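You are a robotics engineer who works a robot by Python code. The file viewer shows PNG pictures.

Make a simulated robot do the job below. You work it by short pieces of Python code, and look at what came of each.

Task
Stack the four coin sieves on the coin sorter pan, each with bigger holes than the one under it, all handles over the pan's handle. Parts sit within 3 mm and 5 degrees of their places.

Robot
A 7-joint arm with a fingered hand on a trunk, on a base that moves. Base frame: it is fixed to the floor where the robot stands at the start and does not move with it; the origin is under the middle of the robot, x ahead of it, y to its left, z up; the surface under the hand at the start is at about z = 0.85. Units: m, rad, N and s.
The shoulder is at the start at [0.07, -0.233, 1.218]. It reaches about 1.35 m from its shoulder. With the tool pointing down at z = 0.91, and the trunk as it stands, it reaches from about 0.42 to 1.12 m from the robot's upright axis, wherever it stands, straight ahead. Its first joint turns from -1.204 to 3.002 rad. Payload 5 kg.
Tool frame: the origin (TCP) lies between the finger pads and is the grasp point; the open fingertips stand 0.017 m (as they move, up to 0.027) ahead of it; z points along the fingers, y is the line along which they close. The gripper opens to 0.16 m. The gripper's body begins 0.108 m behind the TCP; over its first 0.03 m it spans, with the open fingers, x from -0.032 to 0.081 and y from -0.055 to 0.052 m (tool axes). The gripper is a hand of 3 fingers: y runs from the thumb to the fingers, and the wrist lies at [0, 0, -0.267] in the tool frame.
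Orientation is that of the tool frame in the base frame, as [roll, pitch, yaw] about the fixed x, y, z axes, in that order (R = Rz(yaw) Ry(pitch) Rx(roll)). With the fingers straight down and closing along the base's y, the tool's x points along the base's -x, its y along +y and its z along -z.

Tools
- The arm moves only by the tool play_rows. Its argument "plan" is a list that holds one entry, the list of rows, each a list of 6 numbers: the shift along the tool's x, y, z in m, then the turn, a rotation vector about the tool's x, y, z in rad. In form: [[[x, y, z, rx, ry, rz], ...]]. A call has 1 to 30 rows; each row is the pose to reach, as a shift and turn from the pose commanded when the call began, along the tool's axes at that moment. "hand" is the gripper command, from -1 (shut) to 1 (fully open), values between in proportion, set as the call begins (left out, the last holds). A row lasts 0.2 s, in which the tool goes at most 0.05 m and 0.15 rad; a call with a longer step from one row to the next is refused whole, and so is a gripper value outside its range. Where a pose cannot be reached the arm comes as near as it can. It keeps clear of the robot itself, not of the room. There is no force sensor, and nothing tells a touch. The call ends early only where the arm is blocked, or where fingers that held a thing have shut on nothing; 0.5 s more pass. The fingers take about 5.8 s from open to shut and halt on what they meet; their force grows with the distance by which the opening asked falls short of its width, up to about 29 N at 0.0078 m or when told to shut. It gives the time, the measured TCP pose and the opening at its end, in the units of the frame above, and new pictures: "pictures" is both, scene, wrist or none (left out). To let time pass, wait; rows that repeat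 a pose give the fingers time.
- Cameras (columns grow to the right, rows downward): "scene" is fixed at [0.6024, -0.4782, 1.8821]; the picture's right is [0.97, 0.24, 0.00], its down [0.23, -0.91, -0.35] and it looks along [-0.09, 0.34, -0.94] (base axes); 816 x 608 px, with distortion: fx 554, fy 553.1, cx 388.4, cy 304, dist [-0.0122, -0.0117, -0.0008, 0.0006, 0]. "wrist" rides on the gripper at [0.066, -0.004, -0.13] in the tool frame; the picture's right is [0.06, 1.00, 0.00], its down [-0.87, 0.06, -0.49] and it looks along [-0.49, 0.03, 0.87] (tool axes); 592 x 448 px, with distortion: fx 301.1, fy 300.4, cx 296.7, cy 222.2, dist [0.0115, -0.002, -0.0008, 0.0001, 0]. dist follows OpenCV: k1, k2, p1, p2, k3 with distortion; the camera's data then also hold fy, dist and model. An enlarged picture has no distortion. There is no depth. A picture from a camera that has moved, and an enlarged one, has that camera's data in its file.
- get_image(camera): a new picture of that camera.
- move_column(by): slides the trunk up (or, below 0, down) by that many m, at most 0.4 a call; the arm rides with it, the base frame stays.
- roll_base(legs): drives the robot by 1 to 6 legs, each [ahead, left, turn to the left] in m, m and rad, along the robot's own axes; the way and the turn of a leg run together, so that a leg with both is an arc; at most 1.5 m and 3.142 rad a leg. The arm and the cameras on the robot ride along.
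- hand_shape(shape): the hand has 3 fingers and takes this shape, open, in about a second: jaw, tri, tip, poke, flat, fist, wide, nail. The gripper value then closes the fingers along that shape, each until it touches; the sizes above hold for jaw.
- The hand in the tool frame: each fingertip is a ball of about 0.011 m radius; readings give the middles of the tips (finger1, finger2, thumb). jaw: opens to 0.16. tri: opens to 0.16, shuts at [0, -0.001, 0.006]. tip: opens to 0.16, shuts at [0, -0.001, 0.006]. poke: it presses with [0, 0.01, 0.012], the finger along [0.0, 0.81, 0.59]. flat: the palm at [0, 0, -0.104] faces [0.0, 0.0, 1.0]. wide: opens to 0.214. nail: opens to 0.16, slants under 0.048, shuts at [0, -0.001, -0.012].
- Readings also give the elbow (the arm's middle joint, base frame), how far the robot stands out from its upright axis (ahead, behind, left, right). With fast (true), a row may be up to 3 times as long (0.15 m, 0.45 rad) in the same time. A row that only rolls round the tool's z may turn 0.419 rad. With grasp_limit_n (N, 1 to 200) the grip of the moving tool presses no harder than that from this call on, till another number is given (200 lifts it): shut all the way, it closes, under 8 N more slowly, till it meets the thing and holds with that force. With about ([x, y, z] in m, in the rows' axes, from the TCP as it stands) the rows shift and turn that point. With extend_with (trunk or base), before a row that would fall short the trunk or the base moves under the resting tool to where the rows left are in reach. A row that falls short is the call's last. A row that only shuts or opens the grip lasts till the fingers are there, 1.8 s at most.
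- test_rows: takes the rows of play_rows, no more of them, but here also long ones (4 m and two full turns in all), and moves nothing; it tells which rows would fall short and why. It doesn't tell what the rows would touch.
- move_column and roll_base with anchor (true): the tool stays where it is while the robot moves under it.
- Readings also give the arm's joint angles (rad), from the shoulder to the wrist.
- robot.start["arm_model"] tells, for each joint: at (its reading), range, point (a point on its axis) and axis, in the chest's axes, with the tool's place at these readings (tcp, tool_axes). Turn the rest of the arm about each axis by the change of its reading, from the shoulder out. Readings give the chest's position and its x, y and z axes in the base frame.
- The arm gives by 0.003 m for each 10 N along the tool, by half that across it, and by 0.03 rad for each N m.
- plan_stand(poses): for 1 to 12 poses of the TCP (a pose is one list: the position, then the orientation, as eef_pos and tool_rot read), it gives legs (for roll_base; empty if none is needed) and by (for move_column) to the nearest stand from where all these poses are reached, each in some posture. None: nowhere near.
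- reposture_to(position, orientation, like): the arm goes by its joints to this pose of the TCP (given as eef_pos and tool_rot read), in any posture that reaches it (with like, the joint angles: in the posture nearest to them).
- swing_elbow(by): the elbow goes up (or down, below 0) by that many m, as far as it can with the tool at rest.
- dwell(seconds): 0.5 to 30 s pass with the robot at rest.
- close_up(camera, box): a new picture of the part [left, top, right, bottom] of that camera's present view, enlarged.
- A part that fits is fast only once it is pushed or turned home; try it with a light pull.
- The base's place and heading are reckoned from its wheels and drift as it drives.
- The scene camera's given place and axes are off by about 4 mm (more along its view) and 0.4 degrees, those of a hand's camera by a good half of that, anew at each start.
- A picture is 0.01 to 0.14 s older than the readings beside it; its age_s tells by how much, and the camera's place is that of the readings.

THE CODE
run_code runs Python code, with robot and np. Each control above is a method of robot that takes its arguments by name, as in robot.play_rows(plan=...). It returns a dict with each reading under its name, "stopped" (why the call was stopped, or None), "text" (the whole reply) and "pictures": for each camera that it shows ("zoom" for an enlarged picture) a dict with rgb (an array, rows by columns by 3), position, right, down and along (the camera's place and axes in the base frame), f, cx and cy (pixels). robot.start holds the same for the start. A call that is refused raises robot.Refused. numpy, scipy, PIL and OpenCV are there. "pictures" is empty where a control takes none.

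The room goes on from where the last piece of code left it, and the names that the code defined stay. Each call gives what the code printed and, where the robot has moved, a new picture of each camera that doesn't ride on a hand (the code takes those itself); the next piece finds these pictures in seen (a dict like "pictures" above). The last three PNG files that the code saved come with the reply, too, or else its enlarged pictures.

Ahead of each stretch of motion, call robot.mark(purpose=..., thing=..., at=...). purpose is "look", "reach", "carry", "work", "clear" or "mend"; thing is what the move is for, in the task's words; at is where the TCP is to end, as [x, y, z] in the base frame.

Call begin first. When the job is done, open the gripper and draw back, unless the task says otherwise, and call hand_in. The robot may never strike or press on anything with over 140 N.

Request:
begin()

```text
The code runs in /workdir/runs/start0.
time: 0.0
eef_pos: [0.4044, -0.5644, 1.1027]
tool_rot: [-3.141, -0.001, 3.141]
width: 0.1597
shape: jaw
fingertips: [[0.0152, 0.0903, 0.0073], [-0.0151, 0.0902, 0.0067], [-0.0004, -0.0923, 0.0049]]
joint angles: [0.3, 2.349, -0.283, 2.332, -1.08, 0.579, 0.674]
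elbow: [-0.0085, -0.6371, 1.598]
trunk travel left (down, up): [-0.608, 0.332]
robot x, y, heading: [0.0048, -0.0007, -0.007]
stands out: [0.467, 0.28, 0.28, 0.747]
chest position: [0.0007, -0.0075, 1.2174]
chest axes: [[1.0, 0.0, -0.0013], [0.0, 1.0, 0.0053], [0.0013, -0.0053, 1.0]]
at 0 s; pictures: scene
```

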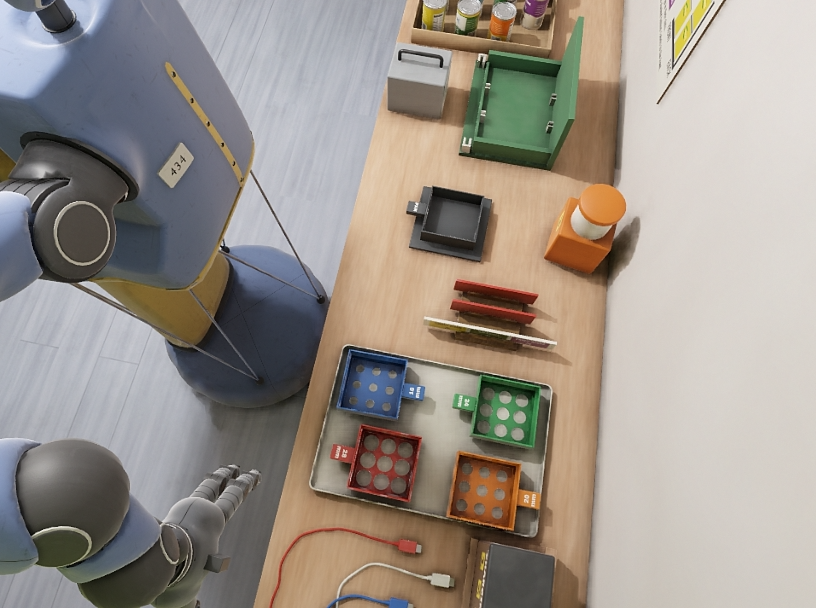

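```python
from PIL import Image
import cv2
print(robot.start.keys())
print(robot.start['arm_model'])
for k,v in robot.start['pictures'].items():
    print(k,{a:b for a,b in v.items() if a!='rgb'})
z1=robot.close_up(camera='scene',box=[300,330,570,550])
z2=robot.close_up(camera='scene',box=[390,170,520,275])
w=robot.get_image(camera='wrist')
for n,z in (('a',z1),('b',z2),('c',w)):
    for k,v in z['pictures'].items():
        print(k,{a:b for a,b in v.items() if a!='rgb'},v['rgb'].shape)
        Image.fromarray(v['rgb']).save(n+'.png')
```

```text
dict_keys(['stopped', 'text', 'time', 'eef_pos', 'tool_rot', 'width', 'shape', 'fingertips', 'joint angles', 'elbow', 'trunk travel left (down, up)', 'robot x, y, heading', 'stands out', 'chest position', 'chest axes', 'pictures', 'arm_model'])
{'at': [0.29967, 2.34956, -0.28327, 2.33089, -1.08106, 0.5798, 0.6737], 'range': [[-1.15192, 2.96706], [-0.40143, 2.56563], [-2.56563, 2.56563], [0.03491, 2.51327], [-1.46608, 1.46608], [-2.00713, 2.00713], [-3.00197, 3.00197]], 'point': [[0.0685, -0.1388, 0.0014], [0.0685, -0.2267, 0.0018], [0.0334, -0.3461, 0.1155], [-0.0117, -0.6318, 0.3843], [0.3688, -0.5095, 0.2374], [0.4012, -0.5506, 0.1591], [0.4013, -0.5511, 0.1041]], 'axis': [[0.0, -1.0, 0.0053], [-0.9551, -0.0016, -0.2964], [-0.2082, -0.7082, 0.6746], [0.0644, 0.6783, 0.7319], [0.5216, -0.6482, 0.5548], [0.781, 0.6245, -0.0047], [0.0016, -0.0094, -1.0]], 'slides': [False, False, False, False, False, False, False], 'tcp': [0.4016, -0.5531, -0.1077], 'tool_axes': [[-1.0, -0.0007, -0.0016], [-0.0007, 1.0, -0.0095], [0.0016, -0.0094, -1.0]]}
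scene {'position': array([ 0.6024, -0.4782,  1.8821]), 'right': array([0.9697, 0.2444, 0.    ]), 'down': array([ 0.2287, -0.9073, -0.3528]), 'along': array([-0.0862,  0.3421, -0.9357]), 'f': 554.0, 'cx': 388.4, 'cy': 304.0, 'fy': 553.1, 'dist': array([-0.0122, -0.0117, -0.0008,  0.0006,  0.    ]), 'model': 'radial', 'age_s': 0.089}
wrist {'position': array([ 0.3386, -0.5698,  1.2324]), 'right': array([-0.0628,  0.998 ,  0.0013]), 'down': array([0.8691, 0.054 , 0.4917]), 'along': array([ 0.4907,  0.0321, -0.8708]), 'f': 301.1, 'cx': 296.7, 'cy': 222.2, 'fy': 300.4, 'dist': array([ 0.0115, -0.002 , -0.0008,  0.0001,  0.    ]), 'model': 'radial', 'age_s': 0.032}
zoom {'position': array([ 0.6024, -0.4782,  1.8821]), 'right': array([0.9697, 0.2444, 0.    ]), 'down': array([ 0.2287, -0.9073, -0.3528]), 'along': array([-0.0862,  0.3421, -0.9357]), 'f': 1512.5, 'cx': 280.1, 'cy': -71.1, 'age_s': 0.089} (606, 816, 3)
zoom {'position': array([ 0.6024, -0.4782,  1.8821]), 'right': array([0.9697, 0.2444, 0.    ]), 'down': array([ 0.2287, -0.9073, -0.3528]), 'along': array([-0.0862,  0.3421, -0.9357]), 'f': 3187.4, 'cx': 24.6, 'cy': 772.5, 'age_s': 0.089} (606, 816, 3)
wrist {'position': array([ 0.3386, -0.5698,  1.2324]), 'right': array([-0.0628,  0.998 ,  0.0013]), 'down': array([0.8691, 0.054 , 0.4917]), 'along': array([ 0.4907,  0.0321, -0.8708]), 'f': 301.1, 'cx': 296.7, 'cy': 222.2, 'fy': 300.4, 'dist': array([ 0.0115, -0.002 , -0.0008,  0.0001,  0.    ]), 'model': 'radial', 'age_s': 0.032} (448, 592, 3)
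at 0 s; pictures: a.png, b.png, c.png
```

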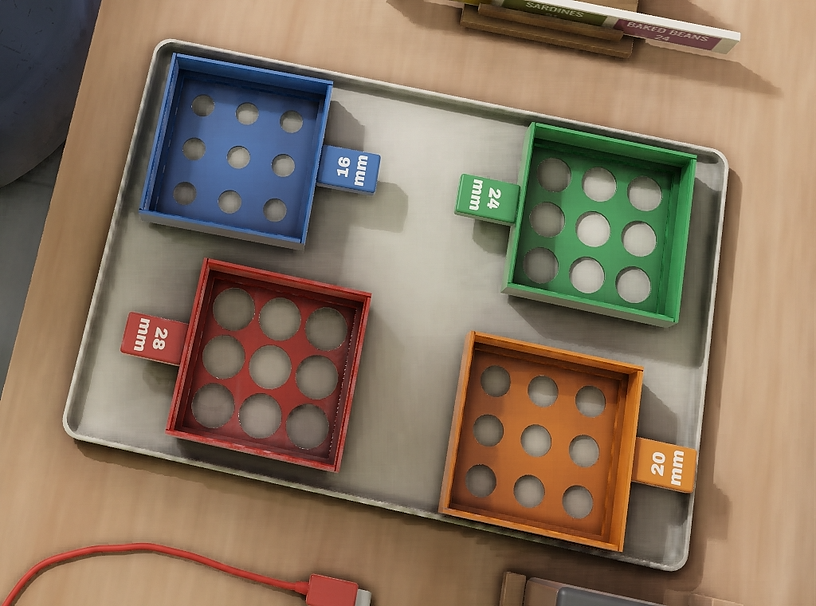

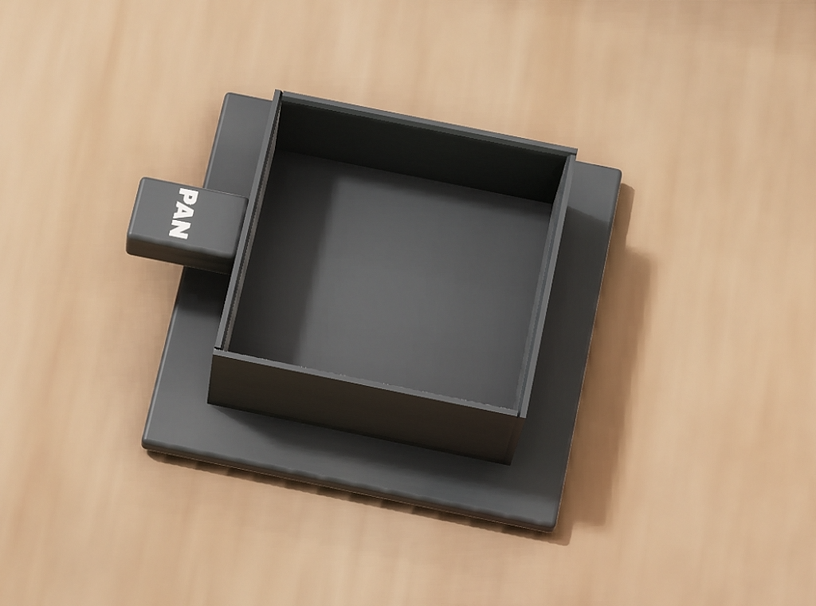

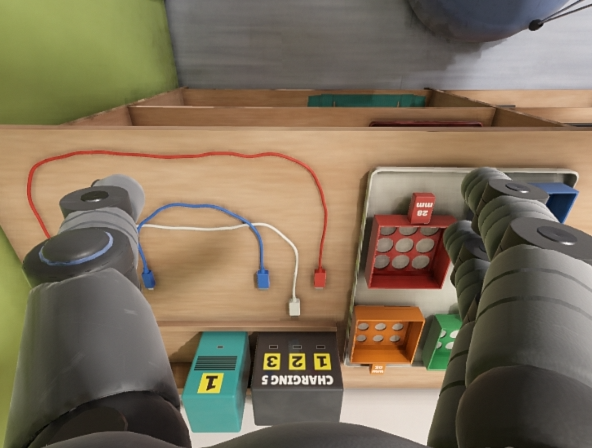

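```python
Z={}
def zoom(name,cam,box):
    z=robot.close_up(camera=cam,box=box)['pictures']['zoom']
    Z[name]=z
    Image.fromarray(z['rgb']).save(name+'.png')
    return z
Z['pan']=z2['pictures']['zoom']; Z['all']=z1['pictures']['zoom']; Z['w0']=w['pictures']['wrist']
zoom('blue','scene',[315,335,451,436])
zoom('red','scene',[310,412,446,513])
zoom('wred','wrist',[350,180,490,300])
```

```text
at 0 s; pictures: blue.png, red.png, wred.png
```

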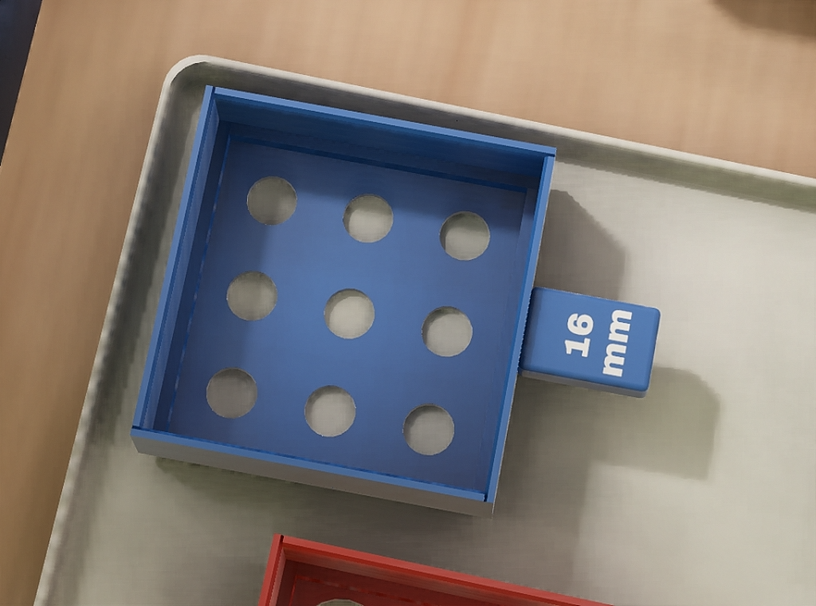

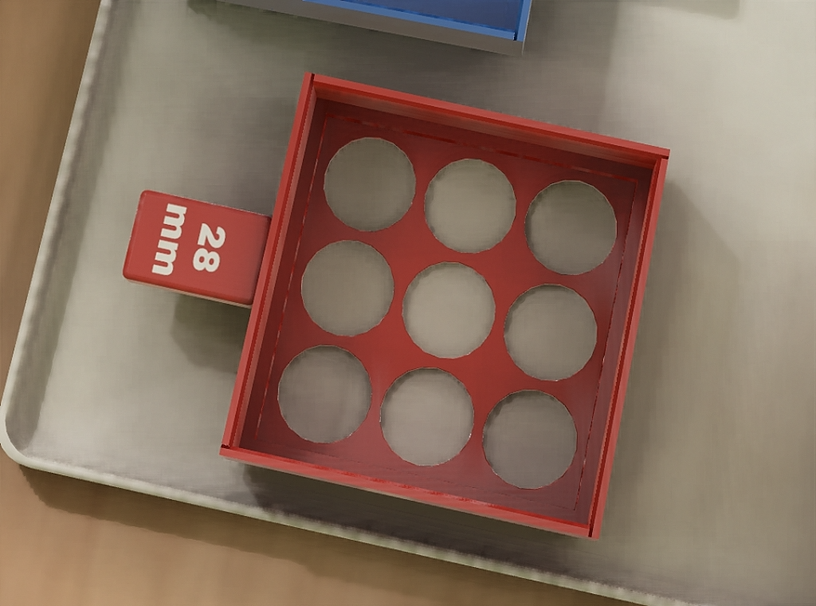

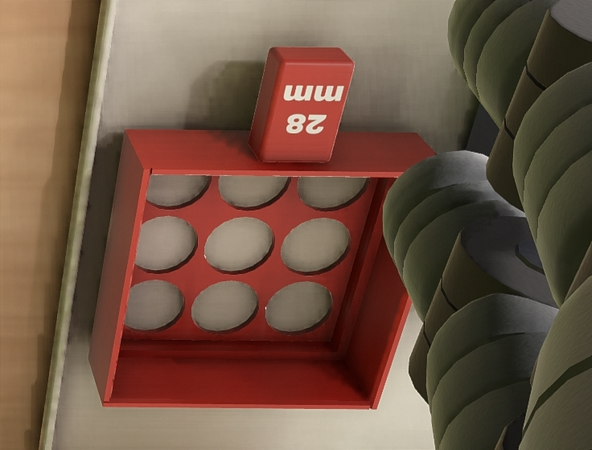

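```python
zoom('green','scene',[430,360,566,461])
zoom('orange','scene',[425,440,561,541])
zoom('worange','wrist',[340,290,470,390])
```

```text
at 0 s; pictures: green.png, orange.png, worange.png
```

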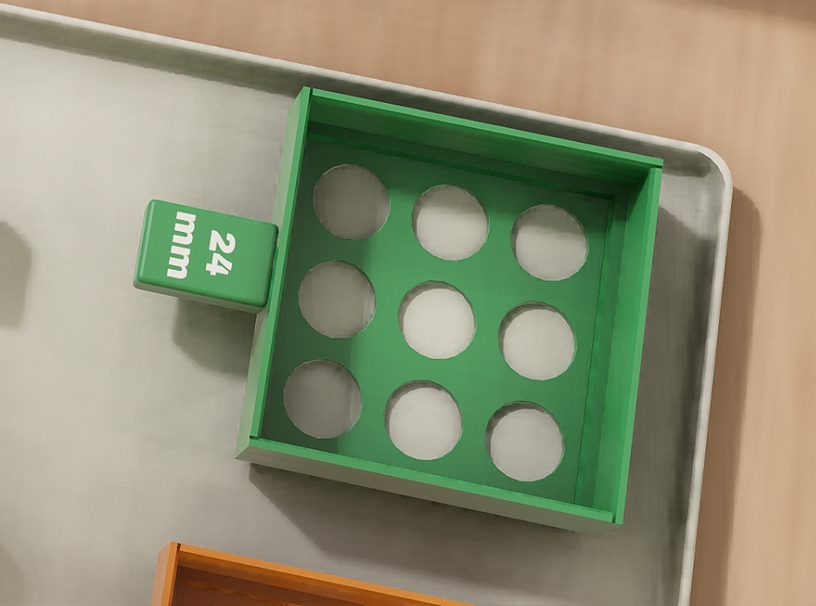

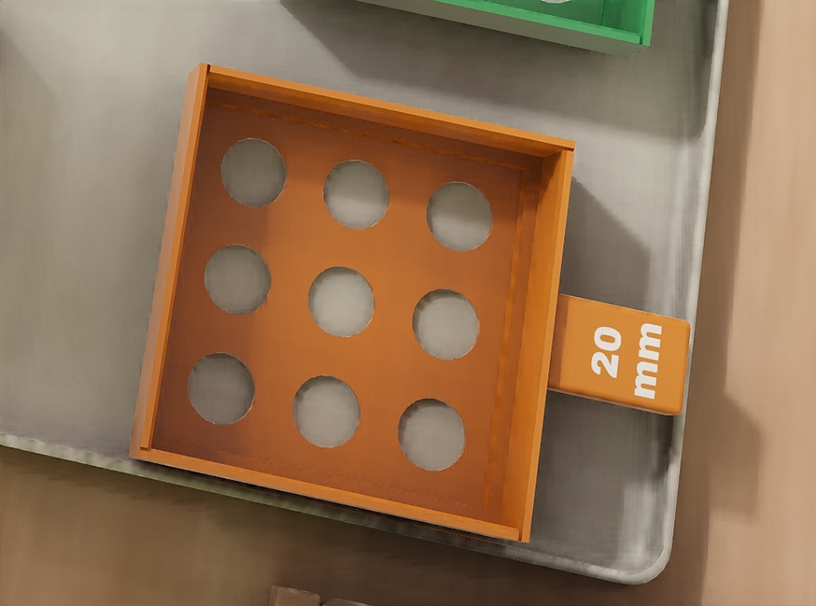

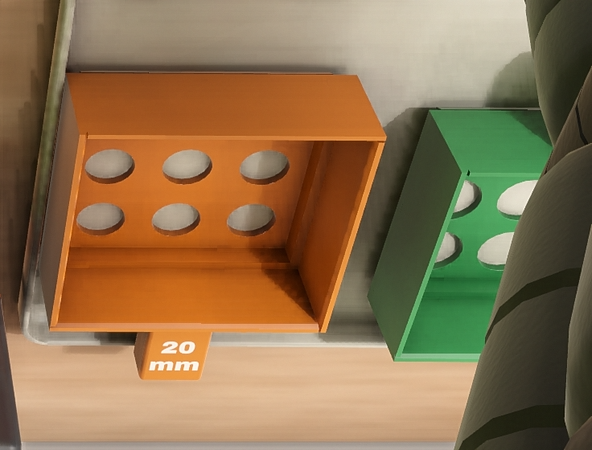

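```python
def ray(c,u,v):
    if 'dist' in c:
        K=np.array([[c['f'],0,c['cx']],[0,c['fy'],c['cy']],[0,0,1]])
        x,y=cv2.undistortPoints(np.array([[[u,v]]],float),K,np.array(c['dist']))[0,0]
    else:
        x=(u-c['cx'])/c['f'];y=(v-c['cy'])/c['f']
    d=np.array(c['along'])+x*np.array(c['right'])+y*np.array(c['down'])
    return np.array(c['position']),d/np.linalg.norm(d)
def onz(c,u,v,z):
    p,d=ray(c,u,v); return p+d*(z-p[2])/d[2]
def tri(*obs):
    A=np.zeros((3,3));b=np.zeros(3);rs=[]
    for c,u,v in obs:
        p,d=ray(c,u,v);M=np.eye(3)-np.outer(d,d);A+=M;b+=M@p;rs.append((p,M))
    X=np.linalg.solve(A,b)
    return X,[float(np.linalg.norm(M@(X-p))) for p,M in rs]
def proj(c,X):
    X=np.atleast_2d(X)-np.array(c['position'])
    zz=X@np.array(c['along']);x=X@np.array(c['right'])/zz;y=X@np.array(c['down'])/zz
    if 'dist' in c:
        k1,k2,p1,p2,k3=c['dist'];r2=x*x+y*y;f=1+k1*r2+k2*r2**2+k3*r2**3
        x,y=x*f+2*p1*x*y+p2*(r2+2*x*x),y*f+p1*(r2+2*y*y)+2*p2*x*y
    return np.c_[c['f']*x+c['cx'],c.get('fy',c['f'])*y+c['cy']]
np.set_printoptions(precision=4,suppress=True)
# red top outer corners
print('red -x-y',tri((Z['red'],220,454),(Z['wred'],142,169)))
print('red +x-y',tri((Z['red'],600,537),(Z['wred'],103,407)))
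print('red +x+y',tri((Z['red'],670,150),(Z['wred'],377,409)))
print('or -x-y',tri((Z['orange'],140,456),(Z['worange'],79,135)))
print('or -x+y',tri((Z['orange'],200,64),(Z['worange'],386,136)))
print('or +x+y',tri((Z['orange'],575,141),(Z['worange'],326,333)))
print('or +x-y',tri((Z['orange'],529,541),(Z['worange'],50,331)))
print('red hole c',tri((Z['red'],449,310),(Z['wred'],239,244)))
print('red hole +x',tri((Z['red'],550,332),(Z['wred'],225,306)))
print('or hole c',tri((Z['orange'],341,302),(Z['worange'],187,166)))
print('or hole +x',tri((Z['orange'],446,324),(Z['worange'],176,220)))
print('red handle 28',tri((Z['red'],208,249),(Z['wred'],306,123)))
print('red handle mm',tri((Z['red'],170,240),(Z['wred'],313,93)))
print('or handle 20',tri((Z['orange'],606,352),(Z['worange'],178,348)))
```

```text
red -x-y (array([ 0.5234, -0.4563,  0.9024]), [0.0024957112055203545, 0.0024957112055203757])
red +x-y (array([ 0.6324, -0.4503,  0.8984]), [0.0036766379488482807, 0.0036766379488482838])
red +x+y (array([ 0.6274, -0.3424,  0.8977]), [0.0029138766005226816, 0.0029138766005226005])
or -x-y (array([ 0.6989, -0.4569,  0.8969]), [0.004168051481636712, 0.004168051481636678])
or -x+y (array([ 0.6934, -0.3489,  0.8964]), [0.003528323091032476, 0.003528323091032468])
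or +x+y (array([ 0.8033, -0.3426,  0.8948]), [0.004301207334519304, 0.0043012073345192895])
or +x-y (array([ 0.8086, -0.4511,  0.8948]), [0.005062459012775817, 0.005062459012775819])
red hole c (array([ 0.5751, -0.3995,  0.8658]), [0.0029614098921845167, 0.002961409892184489])
red hole +x (array([ 0.6057, -0.3979,  0.8651]), [0.003247199343264527, 0.0032471993432646416])
or hole c (array([ 0.7507, -0.4002,  0.8622]), [0.004465001343930606, 0.004465001343930529])
or hole +x (array([ 0.7818, -0.3985,  0.8621]), [0.0046065971318152545, 0.0046065971318154895])
red handle 28 (array([ 0.5044, -0.4034,  0.8988]), [0.002047242823733987, 0.0020472428237339156])
red handle mm (array([ 0.4932, -0.4039,  0.8989]), [0.0018025168794002294, 0.0018025168794002322])
or handle 20 (array([ 0.8223, -0.3967,  0.8903]), [0.004818742996273578, 0.004818742996273368])
at 0 s; pictures: none, as the robot has not moved
```

```python
corn={'blue':[(131,434),(494,504),(556,148),(206,85)],
'red':[(220,454),(600,537),(670,150),(305,73)],
'green':[(248,444),(623,523),(663,160),(303,86)],
'orange':[(140,456),(529,541),(575,141),(200,64)],
'pan':[(213,355),(526,417),(578,148),(275,89)]}
for k,cs in corn.items():
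    P=np.array([onz(Z[k],u,v,0.897) for u,v in cs])
    e=np.roll(P,-1,0)-P
    print(k,Z[k]['f'],P.mean(0),np.linalg.norm(e,axis=1),np.degrees(np.arctan2(e[:,1],e[:,0])))
    print(P[:,:2].tolist())
# pan heights
for nm,(u,v) in {'wall foot':(208,404),'wall foot2':(511,464)}.items():
    for z in (0.85,0.855,0.86,0.865): print(nm,onz(Z['pan'],u,v,z))
for (u,v) in [(141,444),(555,528),(622,170),(227,92)]: print(onz(Z['pan'],u,v,0.858))
print('handles')
for k,cs in {'blue':[(522,368),(648,392),(661,308),(535,287)],'red':[(122,276),(250,303),(270,215),(141,189)],'green':[(134,283),(267,309),(279,223),(149,199)],'orange':[(551,389),(684,415),(691,320),(560,293)],'pan':[(127,235),(237,256),(249,197),(141,177)]}.items():
    P=np.array([onz(Z[k],u,v,0.895) for u,v in cs]);e=np.roll(P,-1,0)-P
    print(k,P.mean(0),np.linalg.norm(e,axis=1))
S=robot.start['pictures']['scene']
for nm,(u,v,z) in {'sign l':(425,319,0.95),'sign r':(556,345,0.95),'table edge':(300,440,.85),'wall':(600,400,.85),'orange thing':(603,205,1.0)}.items(): print(nm,onz(S,u,v,z))
zoom('mid','scene',[390,170,650,370])
```

```text
blue 3308.5 [ 0.5217 -0.2735  0.897 ] [0.1097 0.1099 0.1096 0.1093] [   3.3177   93.8598 -176.3762  -86.1849]
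[[0.47060632759131993, -0.33134803591710615], [0.5801527709532657, -0.3249977434631919], [0.5727549220210171, -0.2153479811606534], [0.46333309610294504, -0.22227790303017003]]
red 3294.6 [ 0.5766 -0.4015  0.897 ] [0.1098 0.109  0.1096 0.1091] [   2.494    92.507  -177.5811  -87.6121]
[[0.5241010205935667, -0.4584032220439736], [0.6338312429771463, -0.45362389714609747], [0.6290647066465869, -0.3447571859639662], [0.5195548056190075, -0.34938311648156706]]
green 3300.1 [ 0.7643 -0.2623  0.897 ] [0.1101 0.1089 0.1098 0.1093] [   2.3398   92.4991 -177.835   -87.6789]
[[0.711621605826205, -0.319028998579415], [0.8216281322940129, -0.3145342134424428], [0.8168784629737671, -0.20570844687257622], [0.70719651378225, -0.20985493273171874]]
orange 3280.8 [ 0.7524 -0.4039  0.897 ] [0.1095 0.1093 0.1097 0.1088] [   2.534    92.6079 -177.2317  -87.2768]
[[0.7002589293338678, -0.46083395002541333], [0.809630909809886, -0.4559935776988646], [0.8046580210737911, -0.3468132042690909], [0.695087667351685, -0.3521112449727995]]
pan 3187.4 [0.591  0.1048 0.897 ] [0.1101 0.1098 0.1101 0.1102] [   1.5354   91.2606 -178.6883  -88.7071]
[[0.5372359585908245, 0.04828774766087135], [0.6472758368682457, 0.051237234964698286], [0.6448604115156085, 0.16100478861073791], [0.5347490153843815, 0.15848353572260004]]
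wall foot [0.5368 0.0535 0.85  ]
wall foot [0.5372 0.051  0.855 ]
wall foot [0.5375 0.0484 0.86  ]
wall foot [0.5378 0.0458 0.865 ]
wall foot2 [0.6478 0.0567 0.85  ]
wall foot2 [0.6476 0.0541 0.855 ]
wall foot2 [0.6473 0.0515 0.86  ]
wall foot2 [0.6471 0.0489 0.865 ]
[0.5177 0.028  0.858 ]
[0.6673 0.0317 0.858 ]
[0.6641 0.181  0.858 ]
[0.515 0.178 0.858]
handles
blue [ 0.5968 -0.2696  0.895 ] [0.0383 0.0258 0.0385 0.025 ]
red [ 0.5015 -0.4047  0.895 ] [0.038  0.0253 0.0386 0.025 ]
green [ 0.6892 -0.2666  0.895 ] [0.04   0.0262 0.0394 0.0259]
orange [ 0.8273 -0.401   0.895 ] [0.0376 0.0257 0.0374 0.0262]
pan [0.5163 0.1011 0.895 ] [0.0396 0.0243 0.0391 0.0241]
sign l [ 0.5867 -0.1492  0.95  ]
sign r [ 0.8198 -0.1403  0.95  ]
table edge [ 0.4158 -0.398   0.85  ]
wall [ 0.9386 -0.1908  0.85  ]
orange thing [0.8542 0.1279 1.    ]
at 0 s; pictures: mid.png
```

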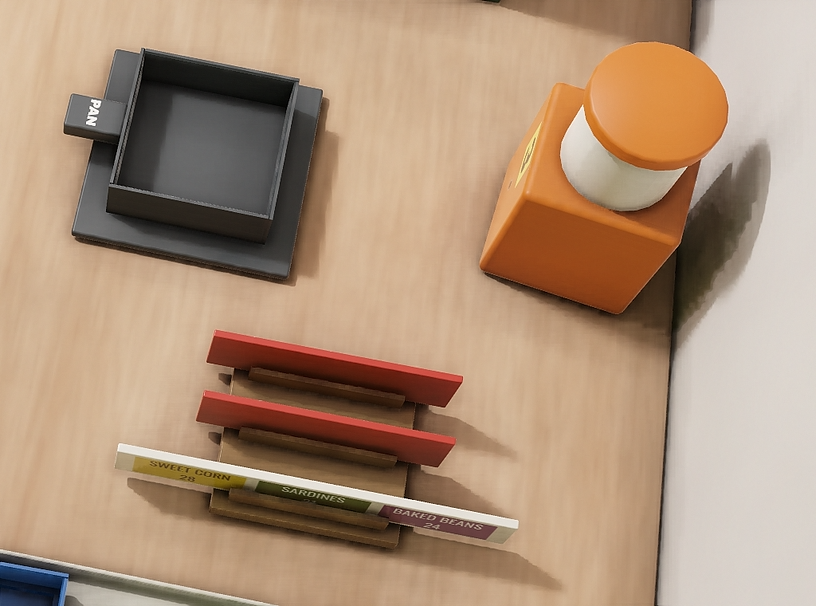

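```python
from scipy.spatial.transform import Rotation as Rot
from scipy.interpolate import CubicSpline, PchipInterpolator
def Rdown(yaw): return Rot.from_euler('xyz',[np.pi,0,yaw])
class St: pass
st=St(); st.p=np.array(robot.start['eef_pos']); st.R=Rot.from_euler('xyz',robot.start['tool_rot']); st.yaw=np.pi; st.last=robot.start
print(robot.start['eef_pos'],robot.start['tool_rot'])
def rows_of(poses):
    return [[*map(float,st.R.inv().apply(p-st.p)),*map(float,(st.R.inv()*R).as_rotvec())] for p,R in poses]
def show(r):
    for k in ('stopped','time','eef_pos','tool_rot','width','fingertips','joint angles','elbow','chest position'): print(k,r.get(k))
def play(poses,yaw=None,**kw):
    r=robot.play_rows(plan=[rows_of(poses)],**kw)
    st.p,st.R=np.array(poses[-1][0]),poses[-1][1]
    if yaw is not None: st.yaw=yaw
    st.last=r; show(r)
    print('cmd',st.p,'err',np.array(r['eef_pos'])-st.p,(Rot.from_euler('xyz',r['tool_rot'])*st.R.inv()).as_rotvec())
    if r['stopped']: print(r['text'])
    return r
d=np.radians
seq=[([0.5017,-0.2748,0.98],np.pi+d(3.6)),([0.5017,-0.2748,0.89],np.pi+d(3.6)),([0.5017,-0.2748,1.03],np.pi+d(3.6)),([0.53,-0.08,1.05],1.5*np.pi),([0.611,0.105,0.98],2*np.pi+d(1.4)),([0.611,0.105,0.92],2*np.pi+d(1.4)),([0.611,0.105,1.03],2*np.pi+d(1.4)),([0.752,-0.404,1.0],2*np.pi+d(2.6)),([0.752,-0.404,0.89],2*np.pi+d(2.6)),([0.752,-0.404,1.03],2*np.pi+d(2.6)),([0.65,-0.15,1.05],1.5*np.pi),([0.591,0.105,1.05],np.pi+d(1.4)),([0.591,0.105,0.95],np.pi+d(1.4))]
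t=robot.test_rows(plan=[rows_of([(np.array(p),Rdown(y)) for p,y in seq])])
print(t['text'])
```

```text
[0.4044, -0.5644, 1.1027] [-3.141, -0.001, 3.141]
would fall short: row 5, 6, 7, 8, 11, 12, 13 (row 5: joint 1, 2, 5 at its end (1 is at the shoulder); short by 0.209 m and 4.538 rad; another posture of the arm reaches the last pose; with extend_with the robot looks for a place from which the rows are in reach)
fingertips at the last pose, as now bent (base frame): [[0.572, 0.196, 0.945], [0.602, 0.197, 0.945], [0.592, 0.014, 0.946]]
at 0 s; pictures: scene
```

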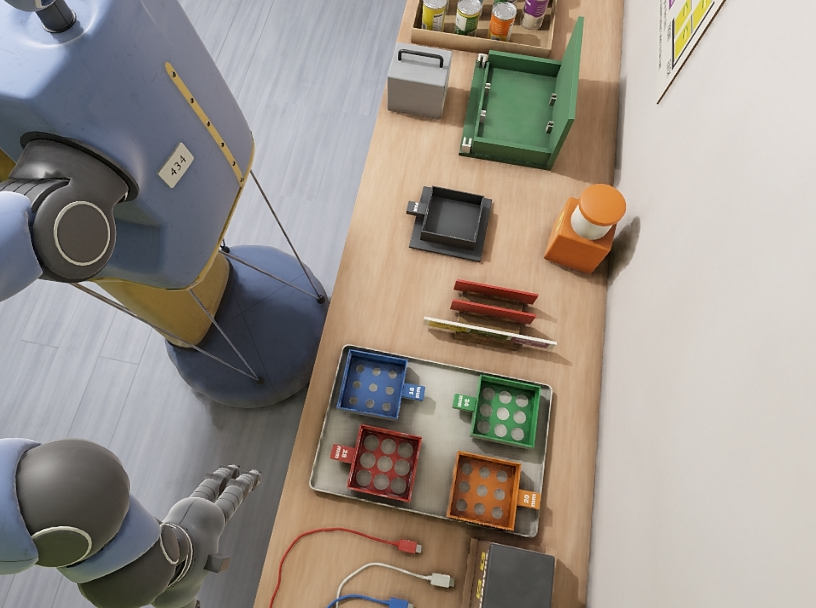

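```python
def trows(seq):
    return [[*map(float,st.R.inv().apply(np.array(p)-st.p)),0.,0.,float(-(y-st.yaw))] for p,y in seq]
def test(seq):
    t=robot.test_rows(plan=[trows(seq)]); print(t['text'].split('\n')[0]); return t
t=test(seq); print(t.keys())
test(seq[:3]+[([0.591,0.105,1.05],np.pi),([0.591,0.105,0.92],np.pi),([0.591,0.105,1.12],np.pi)])
test(seq[:7])
test([([0.752,-0.404,1.0],2*np.pi),([0.752,-0.404,0.89],2*np.pi)])
test([([0.764,-0.262,1.0],np.pi),([0.764,-0.262,0.89],np.pi)])
```

```text
would fall short: row 5, 6, 7, 8, 12, 13 (row 5: joint 1, 2, 5 at its end (1 is at the shoulder); short by 0.209 m and 1.553 rad; another posture of the arm reaches the last pose; with extend_with the robot looks for a place from which the rows are in reach)
dict_keys(['stopped', 'text', 'would fall short', 'fingertips at the last pose, as now bent (base frame)', 'pictures'])
would fall short: row 4, 5, 6 (row 4: joint 1, 2, 5 at its end (1 is at the shoulder); short by 0.191 m and 0.035 rad; another posture of the arm reaches the last pose; with extend_with the robot looks for a place from which the rows are in reach)
would fall short: row 5, 6, 7 (row 5: joint 1, 2, 5 at its end (1 is at the shoulder); short by 0.209 m and 1.553 rad; another posture of the arm reaches the last pose; with extend_with the robot looks for a place from which the rows are in reach)
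every row is in reach
every row is in reach
at 0 s; pictures: scene
```

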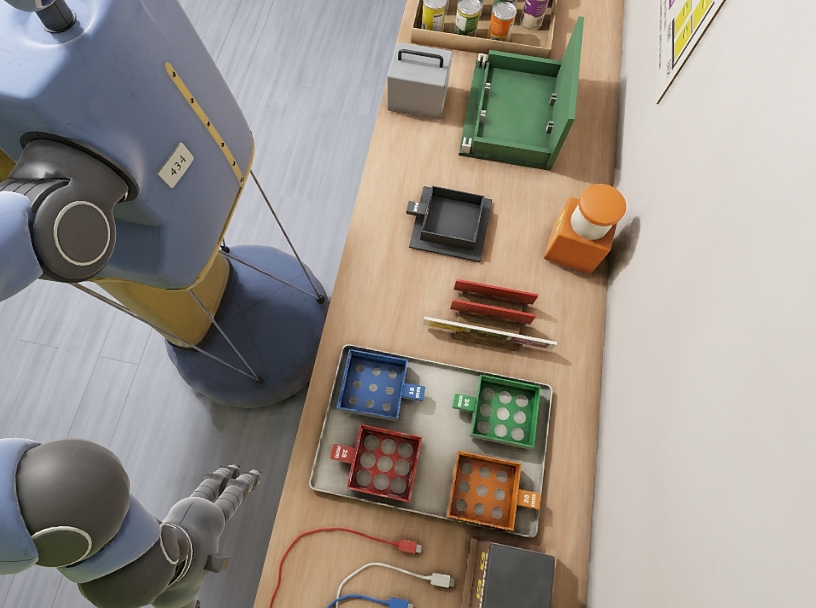

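```python
from scipy.optimize import least_squares
AM=robot.start['arm_model']; q0=np.array(AM['at']); RG=np.array(AM['range']); PT=np.array(AM['point']); AX=np.array(AM['axis']); AX/=np.linalg.norm(AX,axis=1)[:,None]
CP=np.array(robot.start['chest position']); CA=np.array(robot.start['chest axes']).T
def fk(q,cp=CP,ca=CA):
    R=np.eye(3);t=np.zeros(3);pts=[]
    for i in range(7):
        pts.append(R@PT[i]+t)
        Ri=Rot.from_rotvec(AX[i]*(q[i]-q0[i])).as_matrix()
        t=R@(PT[i]-Ri@PT[i])+t;R=R@Ri
    return cp+ca@(R@np.array(AM['tcp'])+t),ca@R@np.array(AM['tool_axes']).T,cp+np.array(pts)@ca.T
print(fk(q0))
def ik(p,R,qi,cp=CP,ca=CA,w=0.002,qref=None):
    mid=RG.mean(1);half=(RG[:,1]-RG[:,0])/2
    def f(q):
        pp,RR,_=fk(q,cp,ca)
        reg=w*((q-mid)/half)**3 if qref is None else w*(q-qref)
        return np.r_[pp-p,0.3*Rot.from_matrix(RR@R.as_matrix().T).as_rotvec(),reg]
    s=least_squares(f,np.clip(qi,RG[:,0]+1e-3,RG[:,1]-1e-3),bounds=(RG[:,0],RG[:,1]),max_nfev=60)
    return s.x,np.linalg.norm(s.fun[:6])
rng=np.random.default_rng(0)
for p in ([0.591,0.105,0.92],[0.591,0.105,1.08],[0.50,-0.275,0.89],[0.752,-0.404,0.89]):
    print(p)
    sols=[]
    for i in range(10):
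        q,e=ik(np.array(p),Rdown(np.pi),rng.uniform(RG[:,0],RG[:,1]) if i else q0)
        if e<2e-3 and all(np.linalg.norm(q-s)>0.3 for s in sols): sols.append(q);print('  ',q.round(2),'elbow',fk(q)[2][3].round(2))
poses=[[*p,np.pi,0,float((y+np.pi)%(2*np.pi)-np.pi)] for p,y in seq[:12]]
print(robot.plan_stand(poses=poses)['text'])
```

```text
(array([ 0.4022, -0.56  ,  1.1062]), array([[-1.    , -0.0007,  0.0003],
       [-0.0007,  1.0001, -0.0041],
       [-0.0003, -0.0042, -1.0001]]), array([[ 0.0692, -0.1463,  1.218 ],
       [ 0.0692, -0.2342,  1.2179],
       [ 0.0343, -0.3542,  1.331 ],
       [-0.0105, -0.6413,  1.5984],
       [ 0.3698, -0.5183,  1.4516],
       [ 0.4021, -0.5589,  1.3731],
       [ 0.4021, -0.5592,  1.3181]]))
[0.591, 0.105, 0.92]
   [ 2.06  0.15 -1.99  2.02 -1.06  0.29  1.84] elbow [ 0.57 -0.28  1.47]
[0.591, 0.105, 1.08]
[0.5, -0.275, 0.89]
   [-0.8   2.36  0.63  2.45 -0.97  0.1   1.45] elbow [ 0.39 -0.61  1.49]
   [ 2.11  0.93 -2.17  2.45 -1.24  0.09  1.44] elbow [ 0.39 -0.66  1.39]
[0.752, -0.404, 0.89]
   [-0.9   2.4   0.57  1.82 -0.96  0.35  0.94] elbow [ 0.43 -0.6   1.46]
   [ 2.04  0.88 -2.21  1.79 -1.25  0.23  0.85] elbow [ 0.42 -0.65  1.37]
   [ 2.14 -0.27  2.37  1.83  0.84  0.39  1.67] elbow [ 0.54 -0.11  1.49]
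legs: []
by: 0.0
at 0 s; pictures: scene
```

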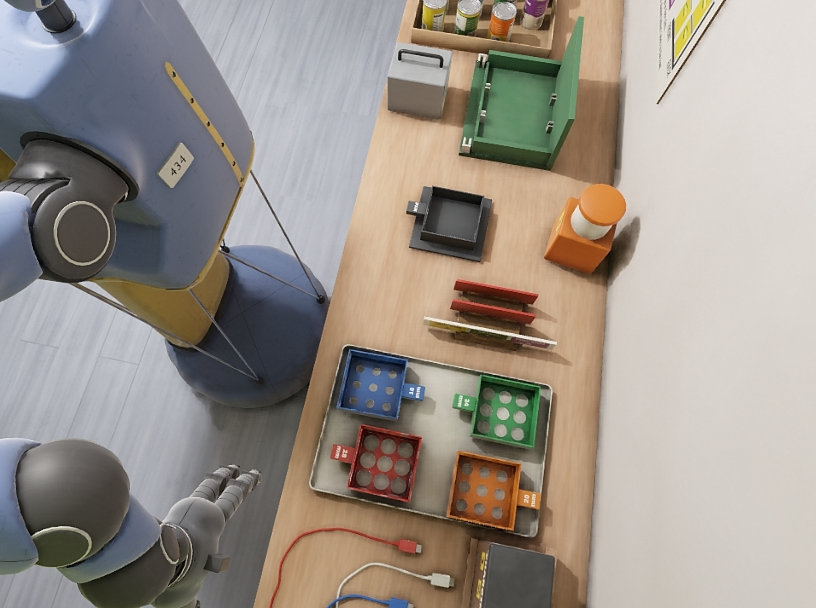

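```python
qB=np.array([2.11,0.93,-2.17,2.45,-1.24,0.09,1.44])
full=seq+[([0.591,0.105,1.10],np.pi),([0.764,-0.262,1.05],np.pi),([0.764,-0.262,0.89],np.pi),([0.577,-0.40,1.05],np.pi),([0.577,-0.40,0.89],np.pi),([0.58,-0.15,1.08],np.pi),([0.591,0.105,1.03],np.pi),([0.591,0.105,1.16],np.pi)]
for dz in (0,0.15):
    q=qB.copy();print(dz)
    for p,y in full:
        q,e=ik(np.array(p),Rdown(y),q,cp=CP+[0,0,dz],w=0.005)
        print(p,round(y,2),q.round(2),round(e,4),'margin',np.minimum(q-RG[:,0],RG[:,1]-q).min().round(2),fk(q,CP+[0,0,dz])[2][3].round(2))
```

```text
0
[0.5017, -0.2748, 0.98] 3.2 [ 2.31  0.92 -2.16  2.45 -1.26  0.3   1.38] 0.0002 margin 0.06 [ 0.35 -0.66  1.45]
[0.5017, -0.2748, 0.89] 3.2 [ 2.11  0.93 -2.17  2.44 -1.23  0.09  1.38] 0.0001 margin 0.07 [ 0.39 -0.66  1.39]
[0.5017, -0.2748, 1.03] 3.2 [ 2.42  0.92 -2.15  2.44 -1.29  0.41  1.37] 0.0001 margin 0.08 [ 0.33 -0.66  1.48]
[0.53, -0.08, 1.05] 4.71 [ 2.32  0.52 -1.99  2.32 -1.12  0.46  0.19] 0.0001 margin 0.2 [ 0.45 -0.49  1.55]
[0.611, 0.105, 0.98] 6.31 [ 2.15  0.16 -1.99  1.98 -1.05  0.4  -1.36] 0.0 margin 0.41 [ 0.55 -0.29  1.51]
[0.611, 0.105, 0.92] 6.31 [ 2.06  0.15 -2.01  1.98 -1.05  0.3  -1.36] 0.0 margin 0.41 [ 0.57 -0.28  1.47]
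[0.611, 0.105, 1.03] 6.31 [ 2.23  0.17 -1.98  1.97 -1.06  0.49 -1.37] 0.0 margin 0.41 [ 0.52 -0.29  1.55]
[0.752, -0.404, 1.0] 6.33 [ 2.26  0.83 -2.32  1.79 -1.27  0.39 -2.34] 0.0001 margin 0.19 [ 0.39 -0.63  1.45]
[0.752, -0.404, 0.89] 6.33 [ 2.05  0.87 -2.23  1.79 -1.23  0.24 -2.33] 0.0001 margin 0.23 [ 0.42 -0.65  1.38]
[0.752, -0.404, 1.03] 6.33 [ 2.32  0.81 -2.35  1.78 -1.28  0.44 -2.35] 0.0001 margin 0.18 [ 0.39 -0.62  1.47]
[0.65, -0.15, 1.05] 4.71 [ 2.31  0.58 -2.13  2.08 -1.17  0.47 -0.15] 0.0 margin 0.3 [ 0.44 -0.51  1.53]
[0.591, 0.105, 1.05] 3.17 [ 2.25  0.18 -1.95  2.   -1.06  0.51  1.8 ] 0.0 margin 0.4 [ 0.51 -0.3   1.56]
[0.591, 0.105, 0.95] 3.17 [ 2.1   0.16 -1.98  2.02 -1.06  0.34  1.82] 0.0 margin 0.41 [ 0.56 -0.29  1.49]
[0.591, 0.105, 1.1] 3.14 [ 2.33  0.19 -1.93  1.98 -1.07  0.6   1.81] 0.0 margin 0.39 [ 0.49 -0.3   1.59]
[0.764, -0.262, 1.05] 3.14 [ 2.28  0.63 -2.26  1.8  -1.22  0.49  1.06] 0.0001 margin 0.24 [ 0.44 -0.54  1.51]
[0.764, -0.262, 0.89] 3.14 [ 2.01  0.68 -2.17  1.82 -1.18  0.25  1.08] 0.0001 margin 0.28 [ 0.49 -0.56  1.39]
[0.577, -0.4, 1.05] 3.14 [ 2.52  1.03 -2.33  2.19 -1.4   0.41  1.02] 0.0001 margin 0.07 [ 0.27 -0.7   1.45]
[0.577, -0.4, 0.89] 3.14 [ 2.14  1.11 -2.21  2.21 -1.33  0.12  1.04] 0.0001 margin 0.14 [ 0.32 -0.72  1.35]
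[0.58, -0.15, 1.08] 3.14 [ 2.38  0.63 -2.08  2.23 -1.18  0.51  1.53] 0.0001 margin 0.28 [ 0.41 -0.54  1.55]
[0.591, 0.105, 1.03] 3.14 [ 2.22  0.17 -1.95  2.01 -1.06  0.48  1.83] 0.0 margin 0.4 [ 0.52 -0.3   1.55]
[0.591, 0.105, 1.16] 3.14 [ 2.41  0.19 -1.93  1.93 -1.09  0.7   1.77] 0.0 margin 0.38 [ 0.45 -0.31  1.62]
0.15
[0.5017, -0.2748, 0.98] 3.2 [ 1.97  0.93 -2.16  2.42 -1.22 -0.04  1.35] 0.0001 margin 0.1 [ 0.41 -0.66  1.49]
[0.5017, -0.2748, 0.89] 3.2 [ 1.74  0.93 -2.12  2.34 -1.2  -0.21  1.29] 0.0001 margin 0.17 [ 0.43 -0.66  1.41]
[0.5017, -0.2748, 1.03] 3.2 [ 2.09  0.93 -2.17  2.44 -1.23  0.07  1.37] 0.0001 margin 0.07 [ 0.4  -0.66  1.53]
[0.53, -0.08, 1.05] 4.71 [ 2.06  0.48 -2.06  2.33 -1.1   0.15  0.21] 0.0001 margin 0.18 [ 0.53 -0.47  1.59]
[0.611, 0.105, 0.98] 6.31 [ 1.91  0.13 -2.04  1.95 -1.06  0.16 -1.38] 0.0 margin 0.4 [ 0.6  -0.28  1.54]
[0.611, 0.105, 0.92] 6.31 [ 1.81  0.13 -2.05  1.92 -1.07  0.07 -1.41] 0.0 margin 0.4 [ 0.62 -0.27  1.48]
[0.611, 0.105, 1.03] 6.31 [ 1.99  0.14 -2.02  1.97 -1.06  0.24 -1.37] 0.0 margin 0.41 [ 0.59 -0.28  1.58]
[0.752, -0.404, 1.0] 6.33 [ 1.97  0.88 -2.2   1.78 -1.22  0.18 -2.34] 0.0001 margin 0.25 [ 0.43 -0.65  1.5 ]
[0.752, -0.404, 0.89] 6.33 [ 1.75  0.89 -2.11  1.72 -1.16  0.05 -2.38] 0.0001 margin 0.3 [ 0.45 -0.65  1.42]
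[0.752, -0.404, 1.03] 6.33 [ 2.03  0.88 -2.22  1.79 -1.23  0.22 -2.33] 0.0001 margin 0.24 [ 0.42 -0.65  1.52]
[0.65, -0.15, 1.05] 4.71 [ 2.05  0.59 -2.12  2.1  -1.14  0.21 -0.13] 0.0 margin 0.32 [ 0.51 -0.52  1.57]
[0.591, 0.105, 1.05] 3.17 [ 2.02  0.15 -2.    2.02 -1.06  0.26  1.81] 0.0 margin 0.41 [ 0.58 -0.28  1.6 ]
[0.591, 0.105, 0.95] 3.17 [ 1.85  0.13 -2.04  1.98 -1.07  0.1   1.78] 0.0 margin 0.39 [ 0.61 -0.27  1.51]
[0.591, 0.105, 1.1] 3.14 [ 2.1   0.16 -1.98  2.02 -1.06  0.34  1.84] 0.0 margin 0.41 [ 0.56 -0.29  1.64]
[0.764, -0.262, 1.05] 3.14 [ 2.03  0.68 -2.18  1.82 -1.19  0.27  1.09] 0.0001 margin 0.28 [ 0.49 -0.56  1.55]
[0.764, -0.262, 0.89] 3.14 [ 1.73  0.69 -2.08  1.74 -1.15  0.05  1.03] 0.0 margin 0.32 [ 0.52 -0.57  1.42]
[0.577, -0.4, 1.05] 3.14 [ 2.16  1.11 -2.22  2.21 -1.33  0.14  1.04] 0.0001 margin 0.13 [ 0.31 -0.72  1.5 ]
[0.577, -0.4, 0.89] 3.14 [ 1.72  1.12 -2.05  2.13 -1.24 -0.12  0.97] 0.0001 margin 0.23 [ 0.34 -0.73  1.39]
[0.58, -0.15, 1.08] 3.14 [ 2.12  0.62 -2.1   2.26 -1.15  0.22  1.57] 0.0001 margin 0.25 [ 0.48 -0.54  1.6 ]
[0.591, 0.105, 1.03] 3.14 [ 1.99  0.14 -2.01  2.01 -1.06  0.22  1.84] 0.0 margin 0.4 [ 0.59 -0.28  1.58]
[0.591, 0.105, 1.16] 3.14 [ 2.19  0.17 -1.96  2.01 -1.06  0.44  1.84] 0.0 margin 0.41 [ 0.53 -0.29  1.68]
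at 0 s; pictures: none, as the robot has not moved
```

```python
pH=np.array([0.5017,-0.2748,1.02]); yB=np.pi+d(3.6)
qH,e=ik(pH,Rdown(yB),qB,w=0.005);print(qH,e)
for s in np.linspace(0,1,11):
    p,R,pts=fk(q0+(qH-q0)*s);print(round(s,1),p.round(3),R[:,2].round(2),pts[3].round(2))
```

```text
[ 2.3957  0.92   -2.1505  2.442  -1.2807  0.3858  1.3732] 0.00014409600151007792
0.0 [ 0.402 -0.56   1.106] [ 0. -0. -1.] [-0.01 -0.64  1.6 ]
0.1 [ 0.387 -0.558  1.066] [ 0.06  0.15 -0.99] [-0.06 -0.7   1.51]
0.2 [ 0.39  -0.531  1.024] [ 0.1   0.29 -0.95] [-0.07 -0.74  1.42]
0.3 [ 0.406 -0.484  0.99 ] [ 0.11  0.42 -0.9 ] [-0.05 -0.77  1.34]
0.4 [ 0.429 -0.426  0.97 ] [ 0.09  0.51 -0.86] [ 0.   -0.79  1.27]
0.5 [ 0.451 -0.364  0.962] [ 0.04  0.55 -0.83] [ 0.07 -0.8   1.23]
0.6 [ 0.466 -0.309  0.964] [-0.02  0.54 -0.84] [ 0.15 -0.79  1.22]
0.7 [ 0.476 -0.267  0.971] [-0.07  0.48 -0.88] [ 0.23 -0.77  1.25]
0.8 [ 0.483 -0.246  0.981] [-0.09  0.36 -0.93] [ 0.29 -0.75  1.3 ]
0.9 [ 0.491 -0.249  0.995] [-0.06  0.2  -0.98] [ 0.33 -0.71  1.38]
1.0 [ 0.502 -0.275  1.02 ] [-0.  0. -1.] [ 0.33 -0.66  1.47]
at 0 s; pictures: none, as the robot has not moved
```

```python
print(onz(Z['w0'],175,60,0),onz(Z['w0'],163,2,0),onz(Z['w0'],18,270,0.85))
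for zz in (1.06,1.08,1.10):
    pH=np.array([0.5017,-0.2748,zz]); qH,e=ik(pH,Rdown(yB),qB,w=0.005);print(zz,qH.round(2),e)
    out=[]
    for s in np.linspace(0,1,21):
        p,R,pts=fk(q0+(qH-q0)*s);T=p+np.array(robot.start['fingertips'])@R.T
        out.append(np.r_[T[T[:,2].argmin()],pts[3]])
    out=np.array(out);print(out[out[:,2].argmin()],out[:,4].min())
zoom('wl','wrist',[0,0,300,300])
```

```text
[ 0.3924 -1.002   0.    ] [ 0.2253 -1.0179  0.    ] [ 0.669  -0.9916  0.85  ]
1.06 [ 2.47  0.91 -2.14  2.42 -1.3   0.47  1.36] 0.00013512360363149596
[ 0.4459 -0.4341  0.925   0.0729 -0.797   1.2307] -0.796952185264796
1.08 [ 2.51  0.91 -2.14  2.41 -1.31  0.52  1.35] 0.00013031704235976033
[ 0.4362 -0.4634  0.9335  0.0359 -0.7955  1.2444] -0.7969466183009342
1.1 [ 2.55  0.9  -2.14  2.4  -1.32  0.56  1.33] 0.00012576552197973175
[ 0.4393 -0.462   0.9406  0.037  -0.7956  1.2435] -0.7969353622454807
at 0 s; pictures: wl.png
```

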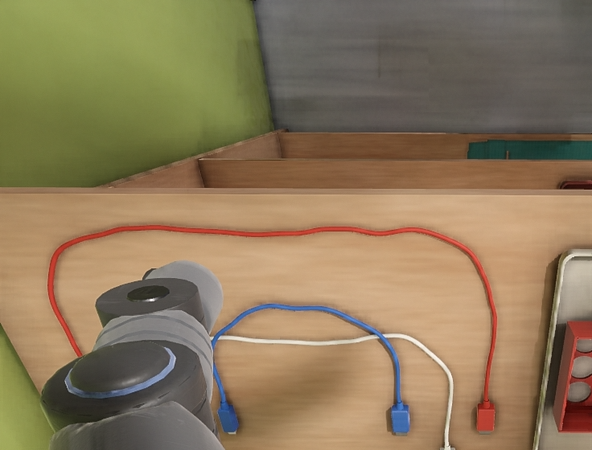

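```python
robot.mark(purpose='reach',thing='16 mm coin sieve (blue)',at=[0.5017,-0.2748,0.89])
try:
    r=robot.reposture_to(position=pH.tolist(),orientation=[np.pi,0.0,float(yB-2*np.pi)],like=qH.tolist())
    st.p=pH.copy();st.R=Rdown(yB);st.yaw=yB;st.last=r
    print(r['text'])
    w=robot.get_image(camera='wrist');Z['w1']=w['pictures']['wrist'];Image.fromarray(Z['w1']['rgb']).save('w1.png')
except robot.Refused as ex: print('refused',ex)
```

```text
refused it found no way there; nothing moved
at 0 s; pictures: scene
```

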